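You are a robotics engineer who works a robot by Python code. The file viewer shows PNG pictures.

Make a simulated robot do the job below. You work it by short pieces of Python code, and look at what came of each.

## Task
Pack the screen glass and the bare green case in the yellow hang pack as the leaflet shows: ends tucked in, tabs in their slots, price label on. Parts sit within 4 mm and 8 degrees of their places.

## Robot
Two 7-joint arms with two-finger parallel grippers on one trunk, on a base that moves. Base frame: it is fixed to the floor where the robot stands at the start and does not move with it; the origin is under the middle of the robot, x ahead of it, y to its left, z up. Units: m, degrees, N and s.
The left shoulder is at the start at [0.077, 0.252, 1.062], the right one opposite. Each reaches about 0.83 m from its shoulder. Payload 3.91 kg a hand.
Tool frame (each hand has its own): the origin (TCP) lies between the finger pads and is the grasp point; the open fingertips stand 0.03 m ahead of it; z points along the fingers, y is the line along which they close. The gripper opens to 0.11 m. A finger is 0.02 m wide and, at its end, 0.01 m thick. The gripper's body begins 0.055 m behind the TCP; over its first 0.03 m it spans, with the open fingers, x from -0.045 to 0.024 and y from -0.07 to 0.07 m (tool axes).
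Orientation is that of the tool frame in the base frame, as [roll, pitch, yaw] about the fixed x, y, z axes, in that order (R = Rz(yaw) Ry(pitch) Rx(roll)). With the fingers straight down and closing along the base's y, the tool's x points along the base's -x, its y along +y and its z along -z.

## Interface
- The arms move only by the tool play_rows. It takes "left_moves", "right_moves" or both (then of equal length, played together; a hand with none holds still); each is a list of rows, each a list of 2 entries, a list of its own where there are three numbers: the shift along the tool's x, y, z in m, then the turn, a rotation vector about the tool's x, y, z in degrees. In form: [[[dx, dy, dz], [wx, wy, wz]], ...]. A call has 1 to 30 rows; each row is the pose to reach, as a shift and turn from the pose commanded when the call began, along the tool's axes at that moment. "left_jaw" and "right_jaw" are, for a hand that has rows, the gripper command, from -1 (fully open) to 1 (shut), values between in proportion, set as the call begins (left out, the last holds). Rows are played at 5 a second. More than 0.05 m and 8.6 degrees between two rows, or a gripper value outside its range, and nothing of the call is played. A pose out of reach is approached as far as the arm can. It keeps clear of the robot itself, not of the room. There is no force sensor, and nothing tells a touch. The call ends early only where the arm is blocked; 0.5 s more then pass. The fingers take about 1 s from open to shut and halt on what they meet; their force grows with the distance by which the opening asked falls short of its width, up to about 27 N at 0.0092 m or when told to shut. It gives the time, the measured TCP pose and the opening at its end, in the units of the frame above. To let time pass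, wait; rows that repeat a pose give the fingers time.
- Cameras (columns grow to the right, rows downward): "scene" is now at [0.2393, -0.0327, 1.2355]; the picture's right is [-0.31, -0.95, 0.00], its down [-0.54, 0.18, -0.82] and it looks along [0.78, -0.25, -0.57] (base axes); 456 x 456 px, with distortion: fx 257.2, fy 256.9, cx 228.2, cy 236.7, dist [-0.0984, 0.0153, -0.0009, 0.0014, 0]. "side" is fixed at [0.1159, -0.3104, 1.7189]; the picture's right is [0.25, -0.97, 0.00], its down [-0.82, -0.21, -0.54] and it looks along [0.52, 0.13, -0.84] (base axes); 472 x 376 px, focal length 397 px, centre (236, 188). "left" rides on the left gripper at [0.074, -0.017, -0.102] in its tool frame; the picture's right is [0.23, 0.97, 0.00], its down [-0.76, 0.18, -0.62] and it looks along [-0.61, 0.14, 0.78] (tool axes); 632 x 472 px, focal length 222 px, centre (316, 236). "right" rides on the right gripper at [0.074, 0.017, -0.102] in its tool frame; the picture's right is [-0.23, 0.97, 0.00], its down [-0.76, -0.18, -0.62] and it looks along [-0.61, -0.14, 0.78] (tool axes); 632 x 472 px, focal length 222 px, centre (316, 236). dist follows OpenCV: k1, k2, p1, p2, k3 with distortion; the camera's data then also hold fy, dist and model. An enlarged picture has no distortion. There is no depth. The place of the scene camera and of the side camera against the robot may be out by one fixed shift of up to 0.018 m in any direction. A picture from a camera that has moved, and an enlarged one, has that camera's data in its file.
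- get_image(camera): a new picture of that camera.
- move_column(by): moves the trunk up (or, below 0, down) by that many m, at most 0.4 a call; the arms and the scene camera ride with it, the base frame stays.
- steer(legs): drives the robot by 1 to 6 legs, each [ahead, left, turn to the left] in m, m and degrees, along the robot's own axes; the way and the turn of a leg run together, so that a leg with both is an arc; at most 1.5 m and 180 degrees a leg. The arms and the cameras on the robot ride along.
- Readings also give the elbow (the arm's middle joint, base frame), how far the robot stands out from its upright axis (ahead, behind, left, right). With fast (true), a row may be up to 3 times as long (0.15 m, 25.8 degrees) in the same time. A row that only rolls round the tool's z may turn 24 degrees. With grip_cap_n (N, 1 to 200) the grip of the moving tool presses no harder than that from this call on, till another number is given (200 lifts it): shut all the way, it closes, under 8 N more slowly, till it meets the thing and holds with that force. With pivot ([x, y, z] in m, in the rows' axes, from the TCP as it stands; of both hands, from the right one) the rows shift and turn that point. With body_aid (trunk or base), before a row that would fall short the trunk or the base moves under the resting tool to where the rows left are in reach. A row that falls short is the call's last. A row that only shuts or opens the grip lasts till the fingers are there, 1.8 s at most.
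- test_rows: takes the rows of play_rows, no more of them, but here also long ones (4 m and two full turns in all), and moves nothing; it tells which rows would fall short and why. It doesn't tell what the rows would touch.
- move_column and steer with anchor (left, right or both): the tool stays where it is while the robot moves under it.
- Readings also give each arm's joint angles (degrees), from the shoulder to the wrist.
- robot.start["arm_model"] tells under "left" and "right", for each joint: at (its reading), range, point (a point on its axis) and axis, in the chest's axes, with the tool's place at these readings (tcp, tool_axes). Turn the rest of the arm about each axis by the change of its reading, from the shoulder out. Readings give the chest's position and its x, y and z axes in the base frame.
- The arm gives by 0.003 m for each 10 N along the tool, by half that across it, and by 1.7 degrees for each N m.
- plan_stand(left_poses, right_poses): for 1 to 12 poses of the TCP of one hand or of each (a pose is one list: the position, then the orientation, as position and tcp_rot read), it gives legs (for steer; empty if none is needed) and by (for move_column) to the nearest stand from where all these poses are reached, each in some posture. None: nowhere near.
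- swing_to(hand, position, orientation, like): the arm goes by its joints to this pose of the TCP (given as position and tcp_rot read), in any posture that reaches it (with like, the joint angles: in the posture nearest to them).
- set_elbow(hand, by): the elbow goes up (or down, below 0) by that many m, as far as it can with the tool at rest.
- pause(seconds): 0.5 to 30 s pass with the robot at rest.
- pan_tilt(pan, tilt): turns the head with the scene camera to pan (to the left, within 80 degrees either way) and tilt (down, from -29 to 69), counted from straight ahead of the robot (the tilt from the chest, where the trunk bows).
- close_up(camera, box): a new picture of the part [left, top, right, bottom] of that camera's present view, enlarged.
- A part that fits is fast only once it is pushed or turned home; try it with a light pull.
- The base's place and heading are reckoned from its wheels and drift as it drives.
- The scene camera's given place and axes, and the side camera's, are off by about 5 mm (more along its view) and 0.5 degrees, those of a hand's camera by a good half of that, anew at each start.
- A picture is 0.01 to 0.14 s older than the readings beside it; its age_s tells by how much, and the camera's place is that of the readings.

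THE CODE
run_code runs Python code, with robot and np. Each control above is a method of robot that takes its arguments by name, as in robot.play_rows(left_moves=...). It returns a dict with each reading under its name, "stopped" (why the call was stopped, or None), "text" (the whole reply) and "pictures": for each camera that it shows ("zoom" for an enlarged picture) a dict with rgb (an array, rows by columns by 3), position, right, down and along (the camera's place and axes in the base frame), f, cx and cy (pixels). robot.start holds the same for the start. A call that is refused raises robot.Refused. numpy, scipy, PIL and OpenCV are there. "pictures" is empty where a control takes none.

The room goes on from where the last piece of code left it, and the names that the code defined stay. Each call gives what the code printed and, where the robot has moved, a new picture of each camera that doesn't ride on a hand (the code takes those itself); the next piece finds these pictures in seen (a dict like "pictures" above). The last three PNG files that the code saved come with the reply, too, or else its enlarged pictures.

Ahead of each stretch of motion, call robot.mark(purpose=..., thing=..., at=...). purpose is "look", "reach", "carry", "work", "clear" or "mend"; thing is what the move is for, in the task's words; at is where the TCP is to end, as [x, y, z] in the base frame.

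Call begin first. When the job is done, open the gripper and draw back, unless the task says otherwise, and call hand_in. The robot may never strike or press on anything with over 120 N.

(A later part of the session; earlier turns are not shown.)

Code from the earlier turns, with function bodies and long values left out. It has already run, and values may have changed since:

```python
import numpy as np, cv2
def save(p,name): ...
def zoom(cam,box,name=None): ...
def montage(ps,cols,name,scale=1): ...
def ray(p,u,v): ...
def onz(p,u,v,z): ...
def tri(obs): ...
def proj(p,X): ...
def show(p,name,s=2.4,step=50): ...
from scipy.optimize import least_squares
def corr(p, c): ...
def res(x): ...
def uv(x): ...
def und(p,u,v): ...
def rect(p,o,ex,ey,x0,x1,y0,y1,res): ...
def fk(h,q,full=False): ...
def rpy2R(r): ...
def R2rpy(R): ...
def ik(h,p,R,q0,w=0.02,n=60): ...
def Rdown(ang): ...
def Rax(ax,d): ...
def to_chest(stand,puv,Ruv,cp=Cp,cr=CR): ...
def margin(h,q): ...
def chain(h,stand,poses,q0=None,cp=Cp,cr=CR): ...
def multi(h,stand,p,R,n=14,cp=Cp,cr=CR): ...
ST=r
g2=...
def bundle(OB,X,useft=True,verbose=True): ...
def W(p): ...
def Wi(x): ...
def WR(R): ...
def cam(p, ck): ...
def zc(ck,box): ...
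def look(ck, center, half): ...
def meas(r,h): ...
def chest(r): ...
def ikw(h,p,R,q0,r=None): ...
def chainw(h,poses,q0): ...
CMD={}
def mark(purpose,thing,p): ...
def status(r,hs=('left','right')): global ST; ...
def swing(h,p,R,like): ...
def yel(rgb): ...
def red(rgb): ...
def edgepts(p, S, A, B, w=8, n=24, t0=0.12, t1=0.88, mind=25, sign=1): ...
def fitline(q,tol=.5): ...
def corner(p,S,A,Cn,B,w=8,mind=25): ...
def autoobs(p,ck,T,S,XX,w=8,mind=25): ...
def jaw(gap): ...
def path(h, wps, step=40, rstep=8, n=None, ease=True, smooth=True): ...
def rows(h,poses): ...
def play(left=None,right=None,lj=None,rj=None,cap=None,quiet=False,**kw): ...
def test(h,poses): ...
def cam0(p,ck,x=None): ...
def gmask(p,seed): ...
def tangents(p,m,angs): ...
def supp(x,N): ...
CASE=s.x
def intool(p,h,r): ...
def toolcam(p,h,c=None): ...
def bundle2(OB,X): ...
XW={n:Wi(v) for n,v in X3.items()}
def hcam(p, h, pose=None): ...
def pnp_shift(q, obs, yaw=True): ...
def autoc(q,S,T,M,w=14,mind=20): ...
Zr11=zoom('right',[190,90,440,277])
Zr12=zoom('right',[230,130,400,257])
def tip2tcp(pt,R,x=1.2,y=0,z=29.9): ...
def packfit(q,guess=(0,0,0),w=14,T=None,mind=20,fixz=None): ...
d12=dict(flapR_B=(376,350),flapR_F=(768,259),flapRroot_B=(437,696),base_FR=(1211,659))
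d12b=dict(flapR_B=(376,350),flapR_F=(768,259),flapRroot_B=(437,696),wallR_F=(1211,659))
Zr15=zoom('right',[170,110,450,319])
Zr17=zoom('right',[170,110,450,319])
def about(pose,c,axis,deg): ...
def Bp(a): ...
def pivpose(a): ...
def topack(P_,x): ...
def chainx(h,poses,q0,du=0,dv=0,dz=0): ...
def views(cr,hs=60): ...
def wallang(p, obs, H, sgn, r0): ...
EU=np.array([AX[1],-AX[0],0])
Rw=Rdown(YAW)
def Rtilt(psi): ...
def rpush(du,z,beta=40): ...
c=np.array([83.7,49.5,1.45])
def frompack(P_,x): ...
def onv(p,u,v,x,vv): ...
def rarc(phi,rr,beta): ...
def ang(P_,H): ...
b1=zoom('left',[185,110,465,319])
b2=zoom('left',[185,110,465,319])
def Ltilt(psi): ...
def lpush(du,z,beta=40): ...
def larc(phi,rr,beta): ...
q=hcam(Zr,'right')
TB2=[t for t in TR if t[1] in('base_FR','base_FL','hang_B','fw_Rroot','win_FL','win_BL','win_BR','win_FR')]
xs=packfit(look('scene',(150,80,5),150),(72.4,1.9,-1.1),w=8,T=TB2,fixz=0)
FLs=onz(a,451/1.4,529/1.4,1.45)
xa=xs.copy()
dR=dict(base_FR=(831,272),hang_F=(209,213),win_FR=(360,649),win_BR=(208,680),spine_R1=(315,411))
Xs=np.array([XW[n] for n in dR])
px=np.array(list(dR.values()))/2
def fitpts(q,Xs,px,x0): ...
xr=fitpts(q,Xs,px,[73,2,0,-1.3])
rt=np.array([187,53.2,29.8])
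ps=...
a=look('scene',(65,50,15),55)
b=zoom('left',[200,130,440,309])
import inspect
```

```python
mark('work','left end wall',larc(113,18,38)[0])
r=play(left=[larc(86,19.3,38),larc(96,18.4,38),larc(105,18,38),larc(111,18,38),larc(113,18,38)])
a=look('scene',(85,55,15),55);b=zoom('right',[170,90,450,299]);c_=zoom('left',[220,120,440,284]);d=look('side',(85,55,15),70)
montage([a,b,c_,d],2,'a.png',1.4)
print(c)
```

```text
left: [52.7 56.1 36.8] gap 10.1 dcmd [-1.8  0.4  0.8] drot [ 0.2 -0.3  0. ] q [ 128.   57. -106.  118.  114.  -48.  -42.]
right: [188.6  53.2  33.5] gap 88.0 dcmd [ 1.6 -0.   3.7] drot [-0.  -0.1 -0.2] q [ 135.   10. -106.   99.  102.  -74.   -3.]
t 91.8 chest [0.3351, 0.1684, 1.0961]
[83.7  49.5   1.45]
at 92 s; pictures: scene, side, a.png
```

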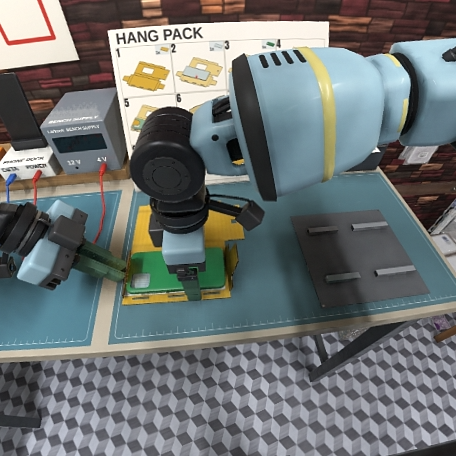

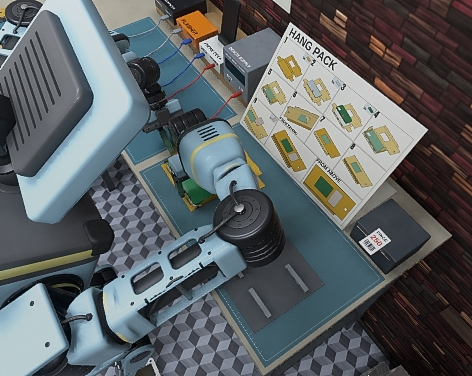

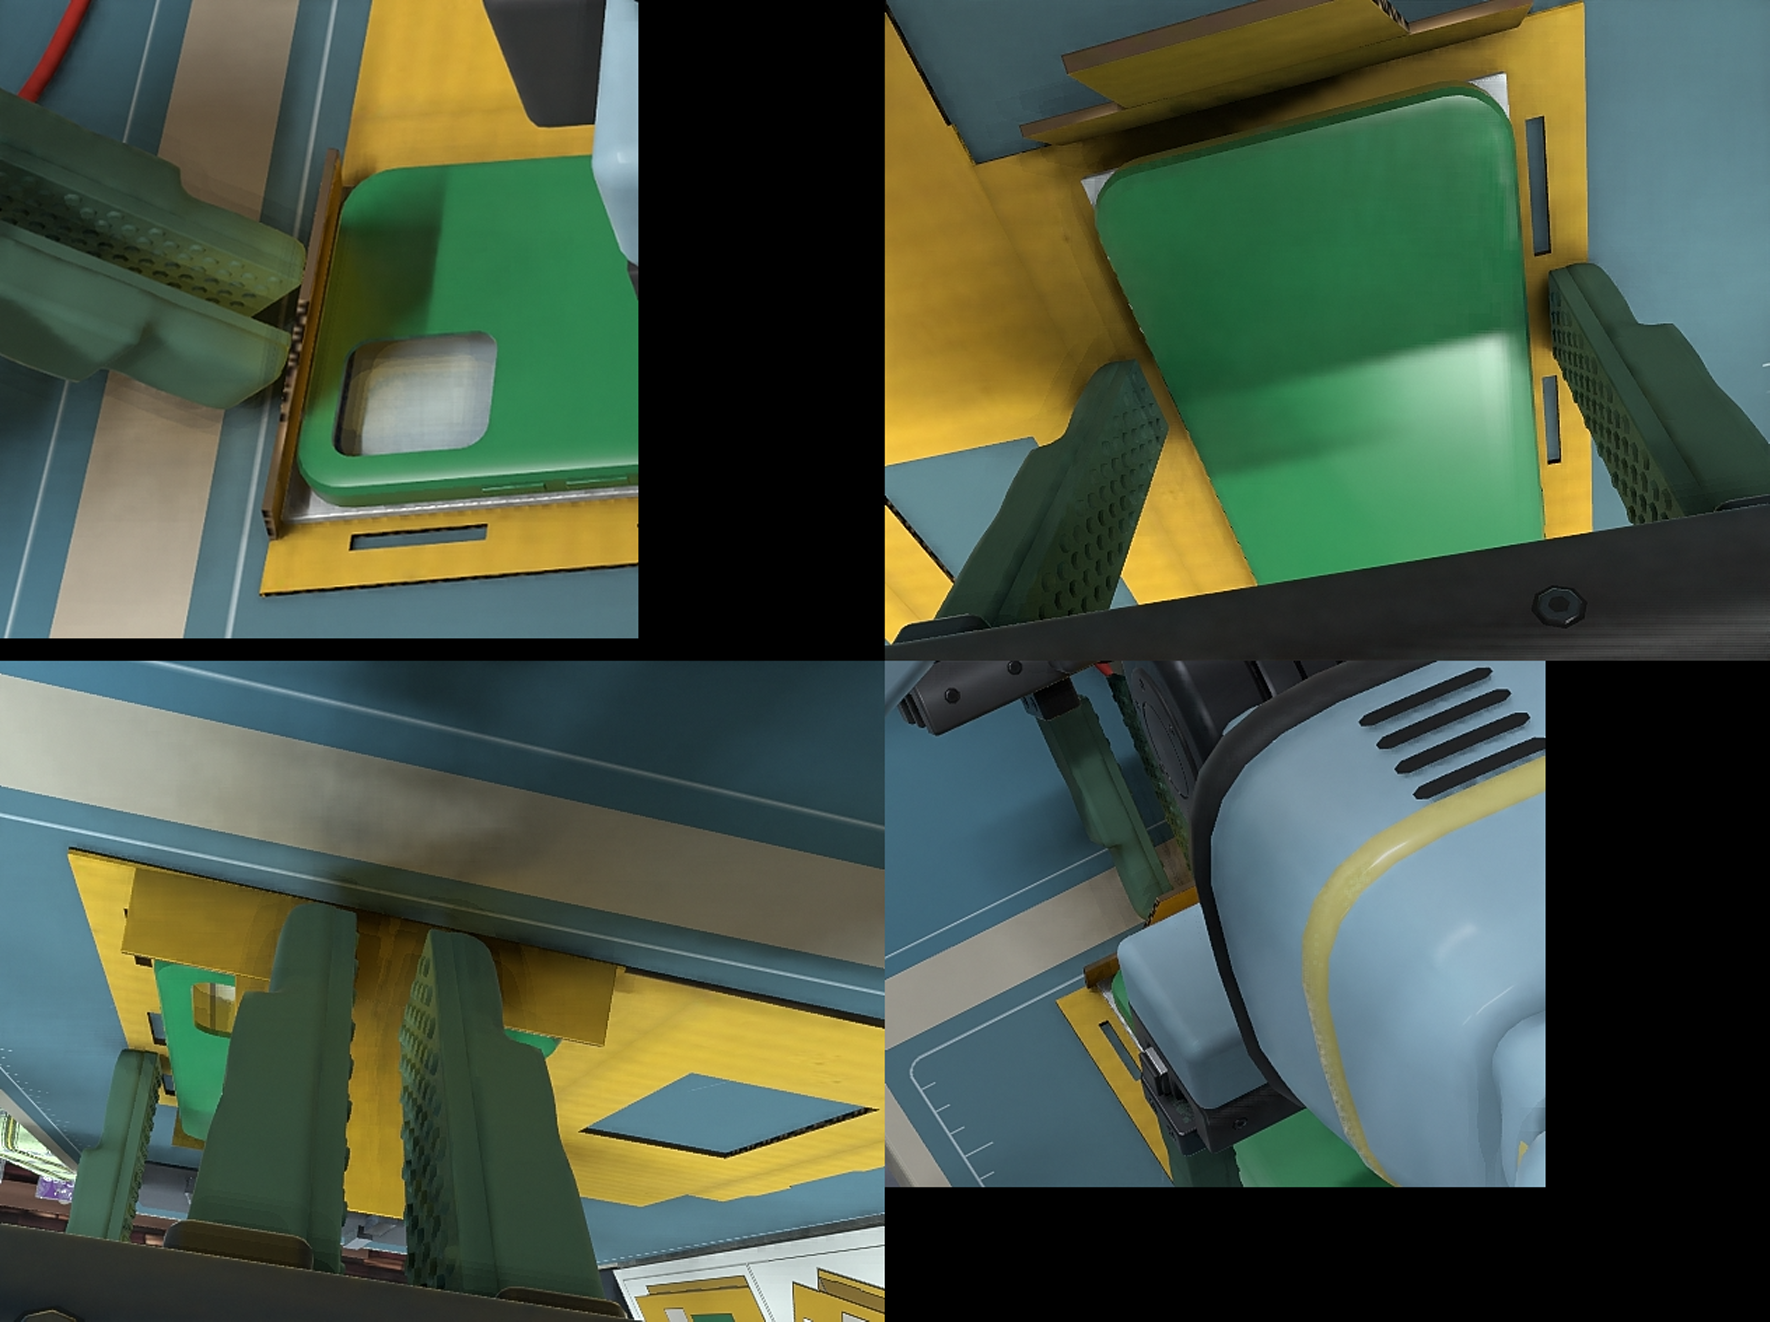

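```python
print(np.round(a['position'],1))
# wall front edge from scene zoom (montage scale 1.4)
for nm,(x_,y_) in dict(bot=(276,536),top=(266,512),flaptip=(289,415),flapback=(301,300),backtop=(334,150)).items():
    pass
for nm,(x_,y_),vv in [('bot',(276,536),12.5),('top',(266,512),12.5),('backtop',(334,150),96)]:
    try: print(nm,onv(a,x_/1.4,y_/1.4,np.array([74.2,2.6,0,-1.4]),vv))
    except Exception as e: print(e)
print({k:np.round(v,1).tolist() for k,v in XW.items()})
z1=zoom('side',[235,20,430,225])
show(z1,'b.png',3)
```

```text
[ 219.6 -170.3  366.4]
bot [ 0.2 12.5 -4.9]
top [ 1.6 12.5  5.5]
backtop [ 2.6 96.   8.1]
{'base_FL': [0.3, -2.4, 1.4], 'base_FR': [167.0, -2.1, 1.5], 'base_Ln': [-0.0, 8.1, 1.4], 'base_Rn': [167.3, 8.1, 1.3], 'flapL_B': [-49.2, 66.2, 1.5], 'flapL_F': [-49.1, 32.4, 1.5], 'flapLroot_B': [-13.7, 72.3, 1.5], 'flapLroot_F': [-13.5, 26.5, 1.5], 'flapR_B': [216.7, 66.4, 1.4], 'flapR_F': [216.6, 33.0, 1.5], 'flapRroot_B': [180.9, 72.7, 1.3], 'flapRroot_F': [181.1, 26.7, 1.4], 'fw_L': [1.0, 209.8, 1.5], 'fw_R': [166.4, 210.2, 1.5], 'fw_Rroot': [166.6, 195.9, 1.4], 'gl_BL': [386.6, 137.7, 12.1], 'gl_BR': [464.1, 137.8, 12.1], 'gl_FL': [386.6, -19.8, 12.0], 'gl_FR': [464.4, -19.8, 12.0], 'hang_B': [202.3, 194.9, 1.4], 'hang_F': [202.4, 109.4, 1.5], 'pl_BL': [375.8, 153.5, 1.5], 'pl_BR': [565.0, 153.7, 1.4], 'pl_FL': [376.0, -35.8, 1.4], 'pl_FR': [565.2, -35.3, 1.3], 'scr_BR': [560.9, 149.8, 1.2], 'scr_FL': [379.6, -32.0, 2.1], 'slot1a': [15.8, 4.8, 1.6], 'slot1b': [41.7, 8.0, 1.5], 'slot3a': [125.7, 4.9, 1.6], 'slot3b': [151.6, 8.0, 1.7], 'spine_L0': [0.3, 90.7, 1.4], 'spine_R0': [167.1, 91.7, 1.4], 'spine_R1': [166.7, 107.8, 1.4], 'wallL_B': [-13.4, 90.5, 1.3], 'wallL_F': [-13.2, 8.2, 1.5], 'wallR_B': [180.5, 90.6, 1.3], 'wallR_F': [180.7, 8.5,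 1.5], 'win_BL': [41.7, 176.0, 1.2], 'win_BR': [107.2, 175.8, 1.6], 'win_FL': [41.8, 128.1, 1.4], 'win_FR': [107.4, 128.1, 1.6]}
at 92 s; pictures: b.png
```

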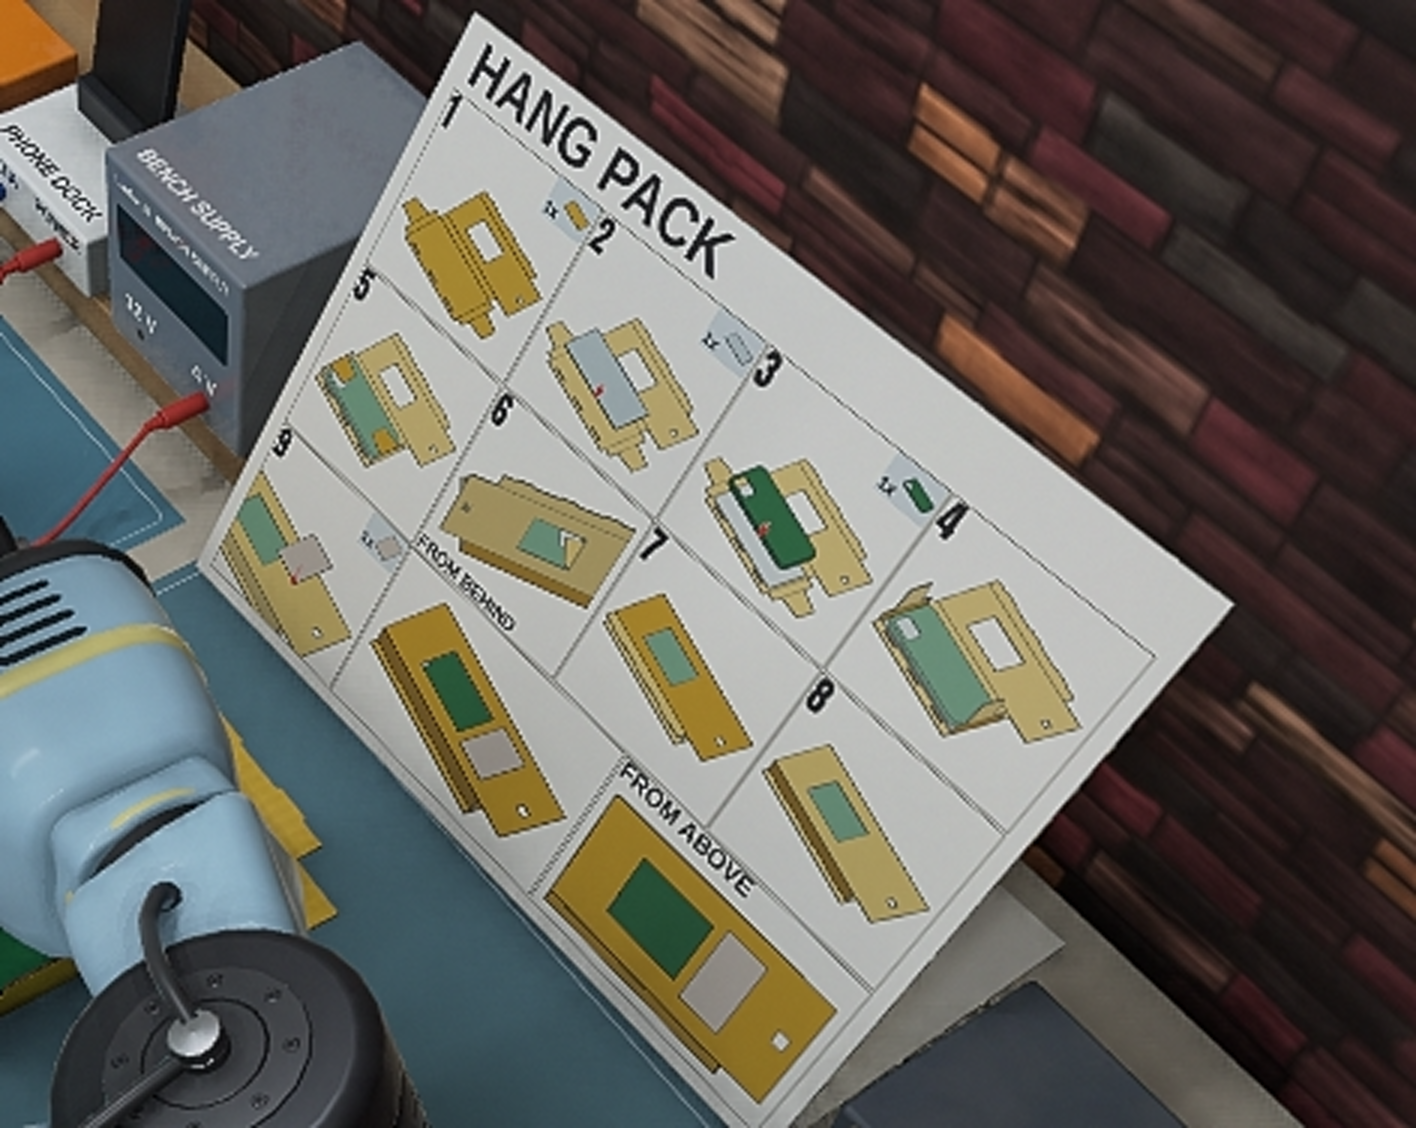

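```python
a=look('scene',(80,50,10),45);show(a,'a.png',3)
xp=np.array([74.2,2.6,0,-1.4])
for nm,P_ in dict(FL=XW['base_FL'],Ln=[0,8.2,1.4],top90=[0.75,8.2,14.3],top105=[0.75+3.7,8.2,14],bk=[0,90.5,1.4],bk90=[0.75,90.5,14.3]).items():
    print(nm,proj(a,frompack([P_],xp))*3)
```

```text
FL [[ 586.3474 1192.5959]]
Ln [[ 604.514  1080.8212]]
top90 [[ 564.2106 1017.5446]]
top105 [[ 608.231  1015.6934]]
bk [[747.4601 326.9394]]
bk90 [[715.2726 253.4866]]
at 92 s; pictures: a.png
```

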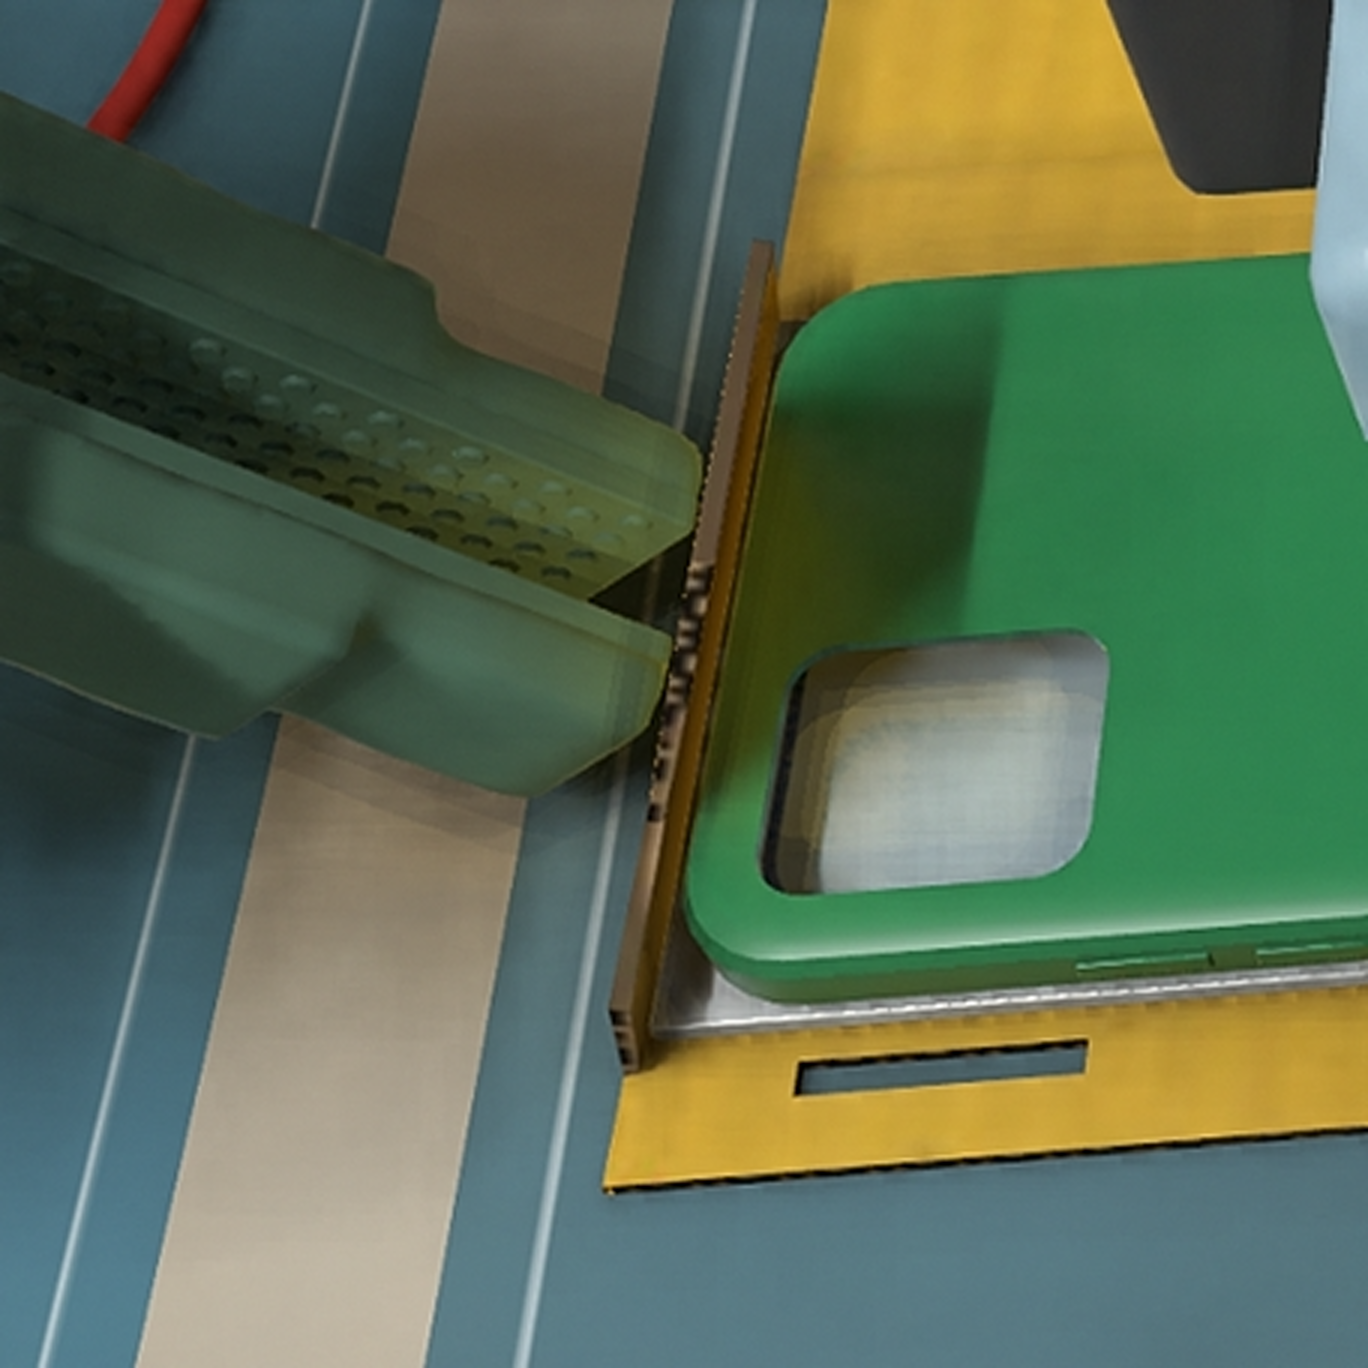

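```python
Hl=np.array([74.5,55.3,.75]);Hr=np.array([241.5,52.3,.75])
def flap_pose(h,phi,th,s,beta,corner=-8.5,off=0.,dz=0.):
    # contact point on the flap: a = inward from the end hinge
    f,t=np.radians([phi,th]);a=-14.3*np.cos(f)+s*np.cos(t)-off*np.sin(t);z=.75+14.3*np.sin(f)+s*np.sin(t)+off*np.cos(t)+dz
    if h=='left': R_=Ltilt(-beta);pt=Hl+EU*a
    else: R_=Rtilt(-beta);pt=Hr-EU*a
    return (tip2tcp(np.array([pt[0],pt[1],z]),R_,x=corner,z=30.3),R_)
FP=[(76,90,26,38,-8.5),(84,73,28,38,-8.5),(88,58,31,40,-8.5),(88,45,33,43,-8.5),(86,32,14,45,10.7),(83,20,14,45,10.7),(80,9,14,45,10.7),(78,1,14,45,10.7)]
for h in ('left','right'):
    for k in FP: print(h,k,flap_pose(h,*k)[0].round(1))
qL=[128,57,-106,118,114,-48,-42];qR=[135,10,-106,99,102,-74,-3]
chainw('left',[(str(k[1]),*flap_pose('left',*k)) for k in FP[::2]+FP[-1:]],qL)
chainw('right',[(str(k[1]),*flap_pose('right',*k)) for k in FP[::2]+FP[-1:]],qR)
l_end=flap_pose('left',66,107,25,38,off=2.5);r_end=flap_pose('right',69,106,25,38,off=2.5)
mark('clear','left end wall',l_end[0])
pr0=CMD['right']
Lp=[larc(100,19,38),larc(85,22,38),larc(76,27,38),larc(72,32,38),larc(70,36,38)]
Rp_=[pr0,pr0,(pr0[0]+[0,0,5],Rw),(pr0[0]+[2,0,16],Rw),(pr0[0]+[6,0,28],Rtilt(-3))]
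r=play(left=Lp,right=Rp_)
mark('reach','right flap',r_end[0])
wp=[rpush(-30,52,10),rpush(0,65,22),rpush(21,59,33),rpush(20,45,38),r_end]
Rp_=path('right',wp,step=24,rstep=6)
Lp=path('left',[l_end],n=4)
r=play(left=Lp,right=Rp_,rj=jaw(10))
a=look('scene',(158,55,20),125);b=zoom('right',[170,90,450,299]);c_=zoom('left',[170,90,450,299]);d=look('side',(158,55,15),110)
montage([a,b,c_,d],2,'a.png',1.4)
```

```text
left (76, 90, 26, 38, -8.5) [45.7 55.9 59.3]
left (84, 73, 28, 38, -8.5) [55.8 55.7 60.4]
left (88, 58, 31, 40, -8.5) [64.4 55.5 59.1]
left (88, 45, 33, 43, -8.5) [70.5 55.4 54.7]
left (86, 32, 14, 45, 10.7) [71.5 55.4 51.4]
left (83, 20, 14, 45, 10.7) [72.1 55.3 48.7]
left (80, 9, 14, 45, 10.7) [72.  55.3 46. ]
left (78, 1, 14, 45, 10.7) [71.7 55.4 44. ]
right (76, 90, 26, 38, -8.5) [270.3  51.7  59.3]
right (84, 73, 28, 38, -8.5) [260.2  51.9  60.4]
right (88, 58, 31, 40, -8.5) [251.6  52.1  59.1]
right (88, 45, 33, 43, -8.5) [245.5  52.2  54.7]
right (86, 32, 14, 45, 10.7) [244.5  52.2  51.4]
right (83, 20, 14, 45, 10.7) [243.9  52.3  48.7]
right (80, 9, 14, 45, 10.7) [244.   52.3  46. ]
right (78, 1, 14, 45, 10.7) [244.3  52.2  44. ]
left 90         [112.  59. -83. 118. 108. -60. -38.] err 0.0000 marg 26 elbow [-319. -126.  201.]
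left 58         [105.  57. -75. 119. 105. -62. -35.] err 0.0000 marg 25 elbow [-310. -118.  178.]
left 32         [ 97.  56. -69. 118. 105. -60. -38.] err 0.0000 marg 26 elbow [-309. -125.  153.]
left 9          [ 94.  55. -65. 118. 103. -61. -38.] err 0.0000 marg 26 elbow [-307. -127.  141.]
left 1          [ 91.  55. -63. 118. 102. -62. -37.] err 0.0000 marg 26 elbow [-305. -128.  133.]
right 90         [113.  45. -84. 119.  97. -57. -19.] err 0.0000 marg 25 elbow [672. -69. 195.]
right 58         [107.  42. -78. 118.  94. -59. -17.] err 0.0000 marg 26 elbow [659. -62. 170.]
right 32         [101.  43. -74. 118.  92. -56. -20.] err 0.0000 marg 26 elbow [660. -70. 144.]
right 9          [ 98.  42. -72. 118.  91. -57. -20.] err 0.0000 marg 26 elbow [658. -72. 133.]
right 1          [ 97.  42. -70. 118.  90. -58. -20.] err 0.0000 marg 26 elbow [657. -74. 126.]
left: [36.1 55.2 55.2] gap 10.2 dcmd [-0.8 -0.9  2. ] drot [ 0.2 -0.3 -0. ] q [ 129.   60. -104.  118.  116.  -52.  -44.]
right: [194.4  52.9  58.3] gap 88.1 dcmd [ 1.4 -0.3  0.5] drot [ 0.2 -0.3 -0.2] q [ 137.   13. -104.  102.  103.  -75.   -3.]
t 93.4 chest [0.3352, 0.1682, 1.0961]
left: [33.7 55.1 56. ] gap 10.2 dcmd [ 0.  -0.9  0.3] drot [ 0.2 -0.3 -0. ] q [ 131.   60. -106.  118.  117.  -51.  -45.]
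right: [283.1  51.7  55.6] gap 10.7 dcmd [ 1.8  0.1 -0.5] drot [-0.2 -0.1 -0.1] q [124.  48. -98. 119. 103. -48. -23.]
t 95.4 chest [0.3353, 0.1683, 1.0963]
at 95 s; pictures: scene, side, a.png
```

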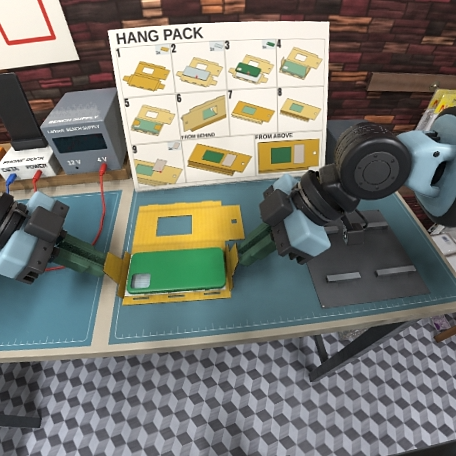

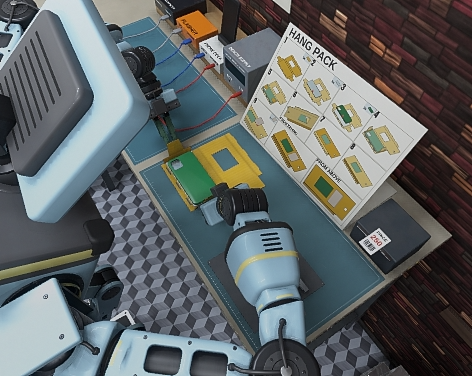

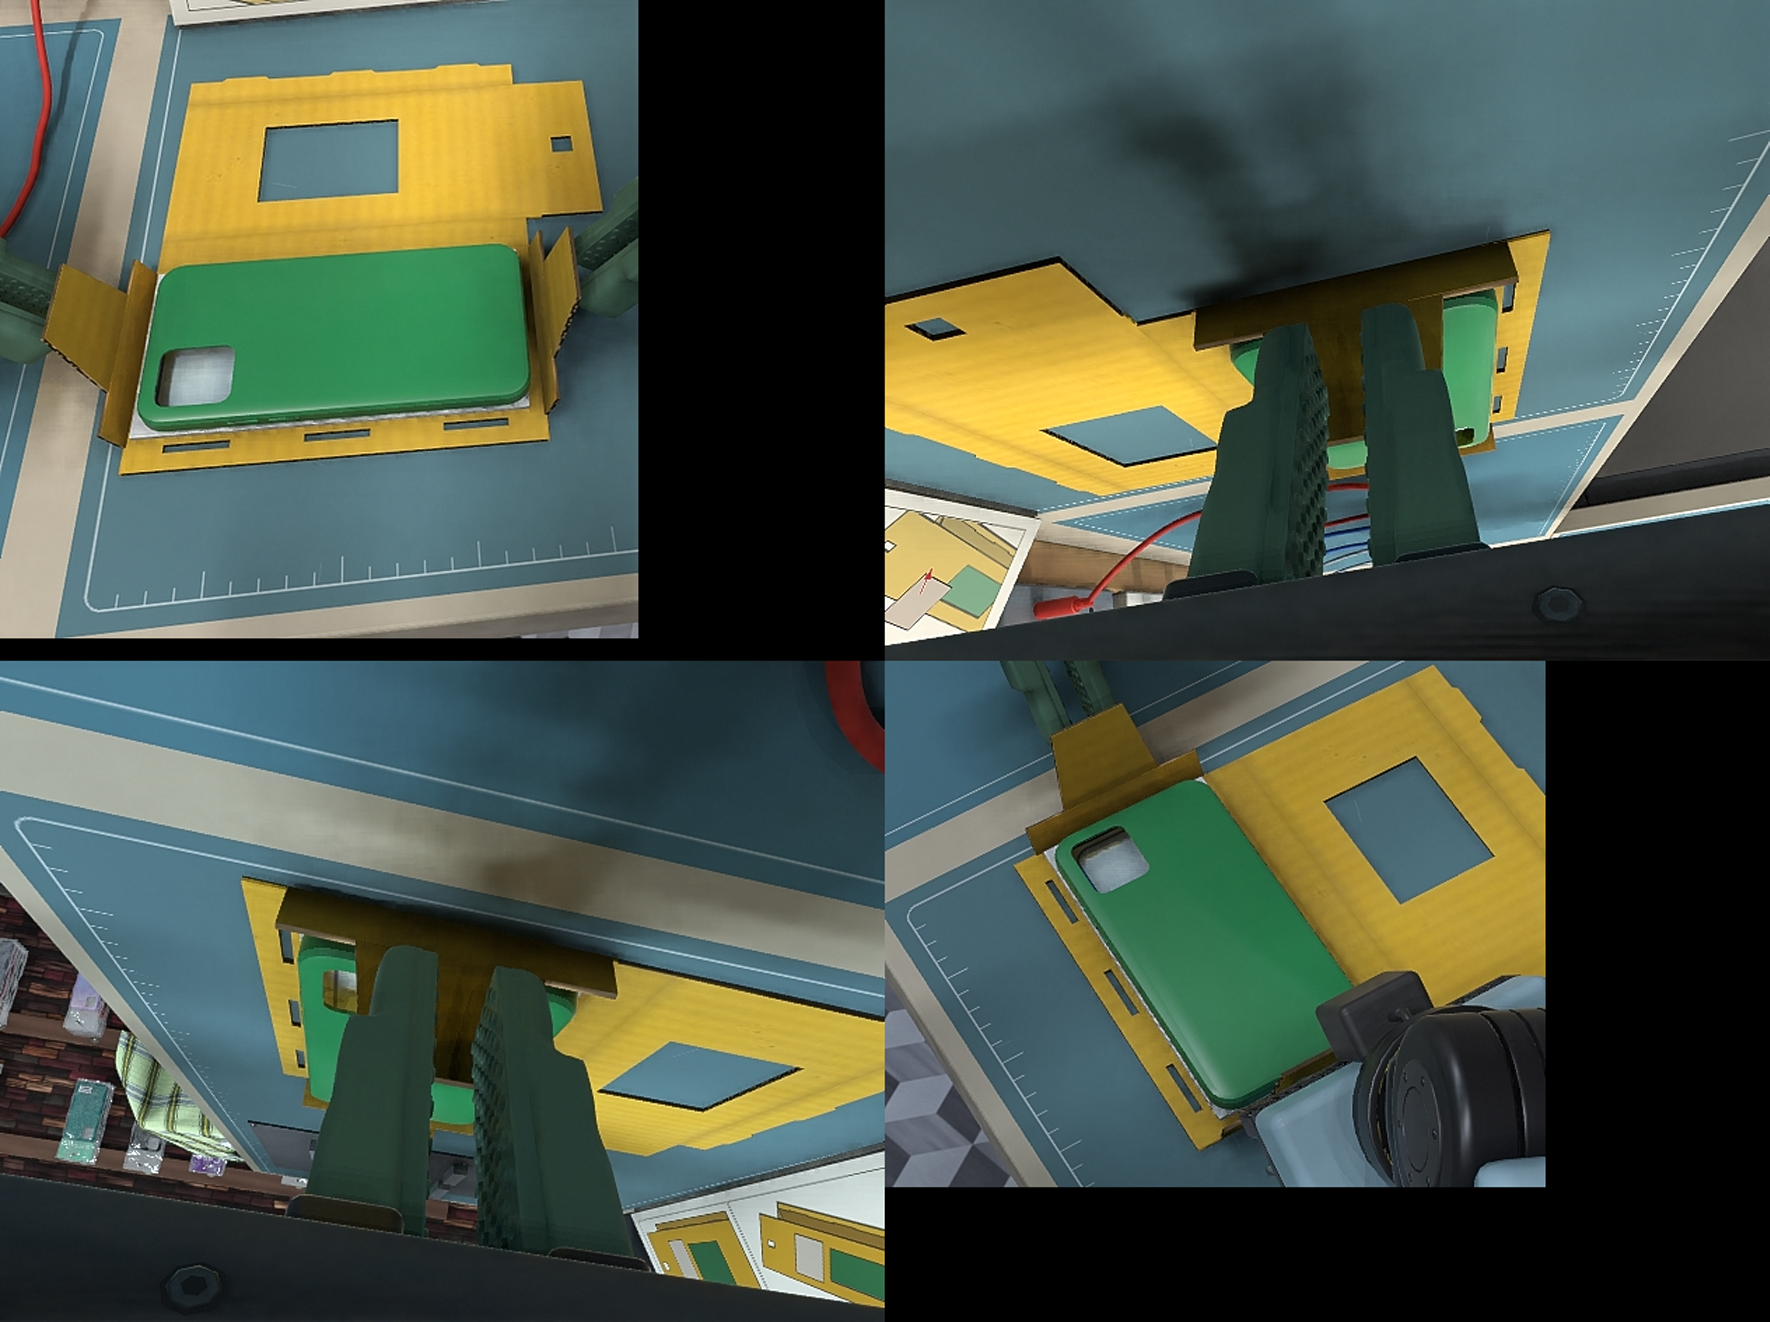

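```python
print(list(TB2.keys()) if isinstance(TB2,dict) else TB2)
a=look('scene',(165,95,5),125)
xs_=packfit(a,(76,2.6,-1.4),T=TB2,fixz=0)
a1=look('scene',(90,30,10),40);a2=look('scene',(228,30,10),40);a3=look('scene',(90,85,10),40);a4=look('scene',(228,85,10),40)
montage([a3,a4,a1,a2],2,'a.png',1.7)
```

```text
[('base_Ln', 'base_FL', 'base_FR'), ('base_FL', 'base_FR', 'base_Rn'), ('hang_F', 'hang_B', 'fw_Rroot'), ('hang_B', 'fw_Rroot', 'fw_R'), ('win_FR', 'win_FL', 'win_BL'), ('win_FL', 'win_BL', 'win_BR'), ('win_BL', 'win_BR', 'win_FR'), ('win_BR', 'win_FR', 'win_FL')]
['base_FL', 'base_FR', 'hang_B', 'fw_Rroot', 'win_FL', 'win_BL', 'win_BR', 'win_FR'] [76.06  2.6   0.   -1.37] res 0.7
at 95 s; pictures: a.png
```

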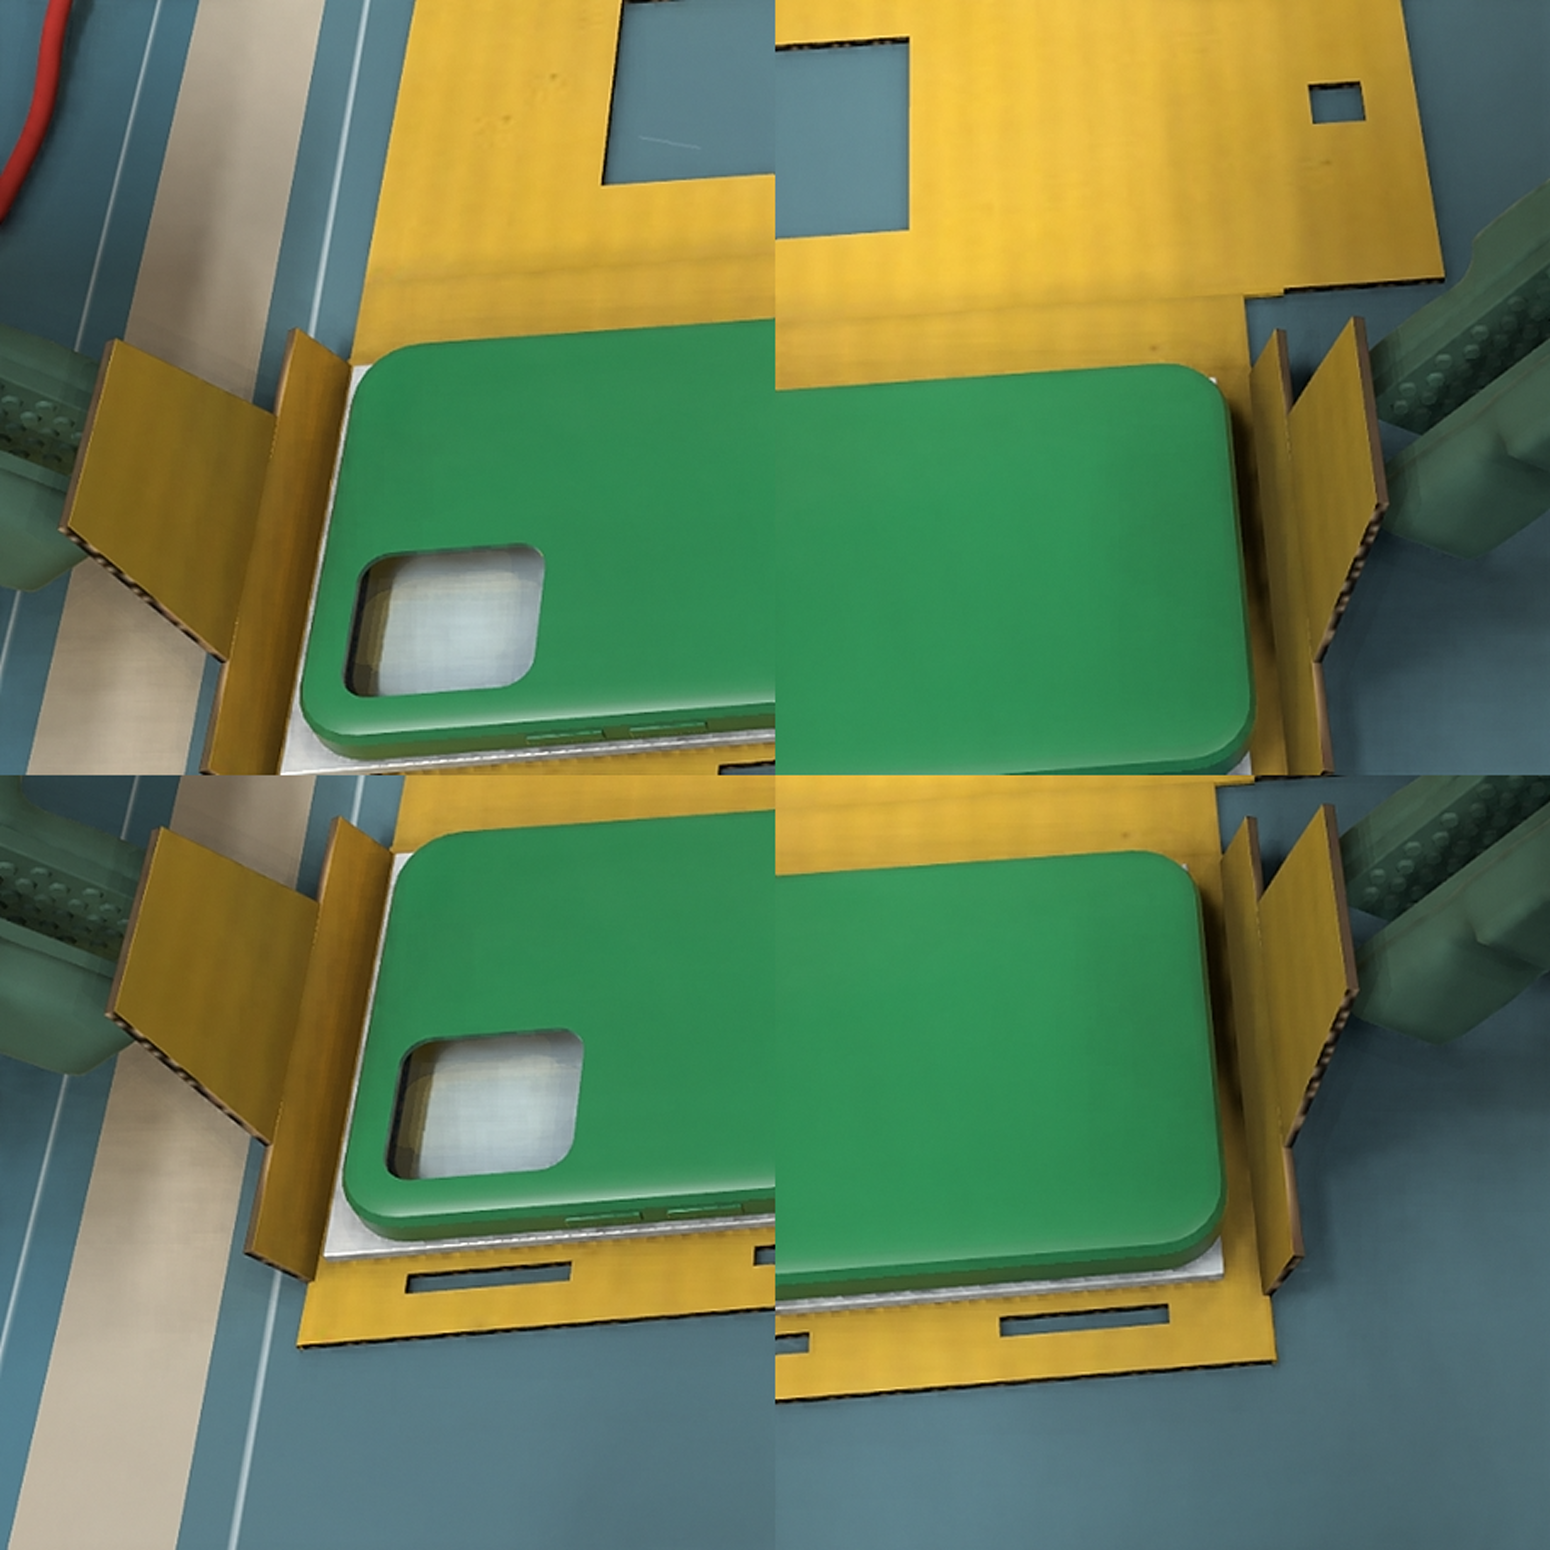

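```python
def m2(p,x,y,ox,oy,z): return topack(onz(p,(x-ox)/1.7,(y-oy)/1.7,z),xs_)
print('base FL',m2(a1,299,1347,0,775,1.45),'FR',m2(a2,1276,1360,775,775,1.45))
print('glass FL',m2(a1,324,1256,0,775,2.4),'FR',m2(a2,1223,1275,775,775,2.4),'BL',m2(a3,352,367,0,0,2.4),'BR',m2(a4,1215,378,775,0,2.4))
print('slot1',m2(a1,406,1293,0,775,1.45),m2(a1,408,1276,0,775,1.45),m2(a1,571,1263,0,775,1.45))
print('case right',m2(a2,1222,1150,775,775,10),'left',m2(a1,358,1080,0,775,11))
print('H3 line',m2(a4,1000,365,775,0,1.45),'H4',m2(a4,1000,312,775,0,1.45),m2(a3,500,270,0,0,1.45),'notch',m2(a4,1245,297,775,0,1.45),m2(a4,1283,291,775,0,1.45),m2(a4,1444,278,775,0,1.45))
print('wallL top',onv(a1,247/1.7,(1250-775)/1.7,xs_,8.3),onv(a1,310/1.7,(1280-775)/1.7,xs_,8.3),'flap tip',onv(a1,110/1.7,(1015-775)/1.7,xs_,32.5))
print('wallR top',onv(a2,(1300-775)/1.7,(1258-775)/1.7,xs_,8.3),onv(a2,(1270-775)/1.7,(1292-775)/1.7,xs_,8.3),'flap tip',onv(a2,(1352-775)/1.7,(990-775)/1.7,xs_,32.8))
print(CASE if 'CASE' in globals() else '')
```

```text
base FL [ 0.5 -2.6  1.4] FR [167.2  -2.4   1.4]
glass FL [ 2.2 12.2  2.4] FR [160.3  11.9   2.4] BL [ 1.6 90.   2.4] BR [160.   90.3   2.4]
slot1 [15.8  5.1  1.4] [15.7  8.   1.4] [41.4  8.   1.4]
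case right [161.6  29.5  10. ] left [ 5.9 39.  11. ]
H3 line [123.2  97.    1.4] H4 [123.4 108.5   1.4] [ 24.9 110.    1.4] notch [166.6 108.1   1.4] [173.4 108.8   1.4] [202.2 109.3   1.4]
wallL top [-5.2  8.3 14.2] [0.6 8.3 2.2] flap tip [-18.8  32.5  46.4]
wallR top [171.7   8.3  13.1] [167.3   8.3   2.6] flap tip [181.3  32.8  48.2]
[520.7065  59.0885   0.0835  75.3869 155.5946  10.9043   8.4849  18.1201
   2.3715]
at 95 s; pictures: none, as the robot has not moved
```

```python
for n_ in ['d11','d12','d12b','va','b1','b2','Zr12','Zr13','Zr14','Zr15','Zr16','Zr17','qa','qb','ql','Zl17','Zl']:
    o_=globals()[n_]
    if isinstance(o_,dict): print(n_,o_['rgb'].shape,np.round(o_['position'],1))
    else: print(n_,type(o_),len(o_))
g1=look('scene',(84,18,3),10);g2=look('side',(90,30,3),10)
print(g1['f'],g2['f'])
montage([d12,d12b,Zr12,Zr17],2,'b.png',1.4)
show(g2,'a.png',3)
```

```text
Traceback (most recent call last):
  File "code88", line 3, in <module>
    if isinstance(o_,dict): print(n_,o_['rgb'].shape,np.round(o_['position'],1))
                                     ~~^^^^^^^
KeyError: 'rgb'
at 95 s; pictures: none, as the robot has not moved
```

```python
ok=[]
for n_,o_ in list(globals().items()):
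    if isinstance(o_,dict) and 'rgb' in o_: print(n_,o_['rgb'].shape,np.round(o_['position'],1));ok.append(n_)
```

```text
L (472, 632, 3) [0.3 0.1 1.2]
p (456, 456, 3) [ 219.5 -169.1  363.1]
Zs (456, 456, 3) [ 0.2 -0.   1.2]
Zd (376, 472, 3) [ 0.1 -0.3  1.7]
Zr (472, 632, 3) [ 0.6 -0.1  1. ]
a (456, 456, 3) [ 219.5 -170.   366.6]
b (472, 632, 3) [ 0.5 -0.2  1. ]
Gs (456, 456, 3) [ 0.2 -0.   1.2]
Gd (376, 472, 3) [ 0.1 -0.3  1.7]
Gr (472, 632, 3) [ 0.3 -0.5  1.2]
S0 (456, 456, 3) [ 0.2 -0.   1.2]
D0 (376, 472, 3) [ 0.1 -0.3  1.7]
q (472, 632, 3) [262.7  34.1 151.7]
d (376, 472, 3) [ 706.7 -171.   852.1]
Sc (456, 456, 3) [ 0.2 -0.   1.2]
Dc (376, 472, 3) [ 0.1 -0.3  1.7]
Ls (456, 456, 3) [ 0.2 -0.   1.2]
Ld (376, 472, 3) [ 0.1 -0.3  1.7]
Fs (456, 456, 3) [ 0.2 -0.   1.2]
Fd (376, 472, 3) [ 0.1 -0.3  1.7]
Lsc (456, 456, 3) [ 0.2 -0.   1.2]
Ldc (376, 472, 3) [ 0.1 -0.3  1.7]
Fsc (456, 456, 3) [ 0.2 -0.   1.2]
Fdc (376, 472, 3) [ 0.1 -0.3  1.7]
pA (456, 456, 3) [ 0.2 -0.   1.2]
pB (376, 472, 3) [ 0.1 -0.3  1.7]
pC (456, 456, 3) [ 0.2 -0.   1.2]
pD (456, 456, 3) [ 0.2 -0.   1.2]
L1 (472, 632, 3) [0.6 0.1 1.2]
R1 (472, 632, 3) [ 0.2 -0.3  1.2]
Zs2 (456, 456, 3) [0.5 0.  1.2]
Gs2 (456, 456, 3) [0.5 0.  1.2]
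Zl2 (472, 632, 3) [0.6 0.1 1.2]
Gr2 (472, 632, 3) [ 0.2 -0.3  1.2]
L2 (472, 632, 3) [0.8 0.1 1.1]
R2 (472, 632, 3) [ 0.5 -0.3  1.1]
Zl3 (472, 632, 3) [0.8 0.1 1.1]
Zl3b (472, 632, 3) [0.8 0.1 1.1]
Gr3 (472, 632, 3) [ 0.5 -0.3  1.1]
Zr3 (472, 632, 3) [ 0.5 -0.3  1.1]
cab (472, 632, 3) [-102.7   35.1  217.2]
Zl4 (472, 632, 3) [0.8 0.1 1. ]
Gr4 (472, 632, 3) [ 0.5 -0.3  1. ]
pl (472, 632, 3) [-96.1  30.5 132.9]
pr (472, 632, 3) [442.  144.7 155.5]
Zl5 (472, 632, 3) [0.8 0.1 1. ]
q4 (472, 632, 3) [-94.1  32.4 133.1]
Gr5 (472, 632, 3) [ 0.5 -0.3  1. ]
Zr6 (472, 632, 3) [ 0.6 -0.1  1. ]
sa (456, 456, 3) [ 219.6 -167.   354.8]
Zr7 (472, 632, 3) [ 0.6 -0.1  1. ]
Zr8 (472, 632, 3) [ 0.6 -0.1  1. ]
Cr1 (472, 632, 3) [ 0.5 -0.4  1. ]
Cr2 (472, 632, 3) [ 0.5 -0.4  1. ]
Zr9 (472, 632, 3) [ 0.6 -0.1  1. ]
pa (456, 456, 3) [ 219.5 -167.3  356.7]
Zr10 (472, 632, 3) [ 0.6 -0.1  1. ]
Zr11 (472, 632, 3) [ 0.6 -0.1  1. ]
Zr12 (472, 632, 3) [ 0.6 -0.1  1. ]
Zr13 (472, 632, 3) [ 0.5 -0.2  1. ]
Zl13 (472, 632, 3) [0.7 0.1 1. ]
Zr14 (472, 632, 3) [ 0.6 -0.1  1. ]
Zr15 (472, 632, 3) [ 0.6 -0.1  1. ]
Zr16 (472, 632, 3) [ 0.6 -0.1  1. ]
Zr17 (472, 632, 3) [ 0.5 -0.2  1. ]
Zl17 (472, 632, 3) [0.7 0.1 1. ]
Zl (472, 632, 3) [0.8 0.1 1. ]
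ql (472, 632, 3) [-10.9  41.4 125.9]
a1 (456, 456, 3) [ 219.5 -170.   366.6]
a2 (456, 456, 3) [ 219.5 -170.   366.6]
a3 (456, 456, 3) [ 219.5 -170.   366.6]
a4 (456, 456, 3) [ 219.5 -170.   366.6]
qa (472, 632, 3) [-6.7 38.  97. ]
qb (472, 632, 3) [305.1  32.6 134.5]
b1 (472, 632, 3) [ 0.7 -0.   1. ]
b2 (472, 632, 3) [ 0.7 -0.   1. ]
c_ (472, 632, 3) [0.8 0.1 0.9]
z1 (376, 472, 3) [ 0.1 -0.3  1.7]
at 95 s; pictures: none, as the robot has not moved
```

```python
montage([Zr11,Zr12,Zr15,q,b1,b2],2,'b.png',1.3)
g1=look('scene',(84,18,3),10);g2=look('scene',(236,18,3),10)
montage([g1,g2],2,'a.png',2)
```

```text
at 95 s; pictures: b.png, a.png
```

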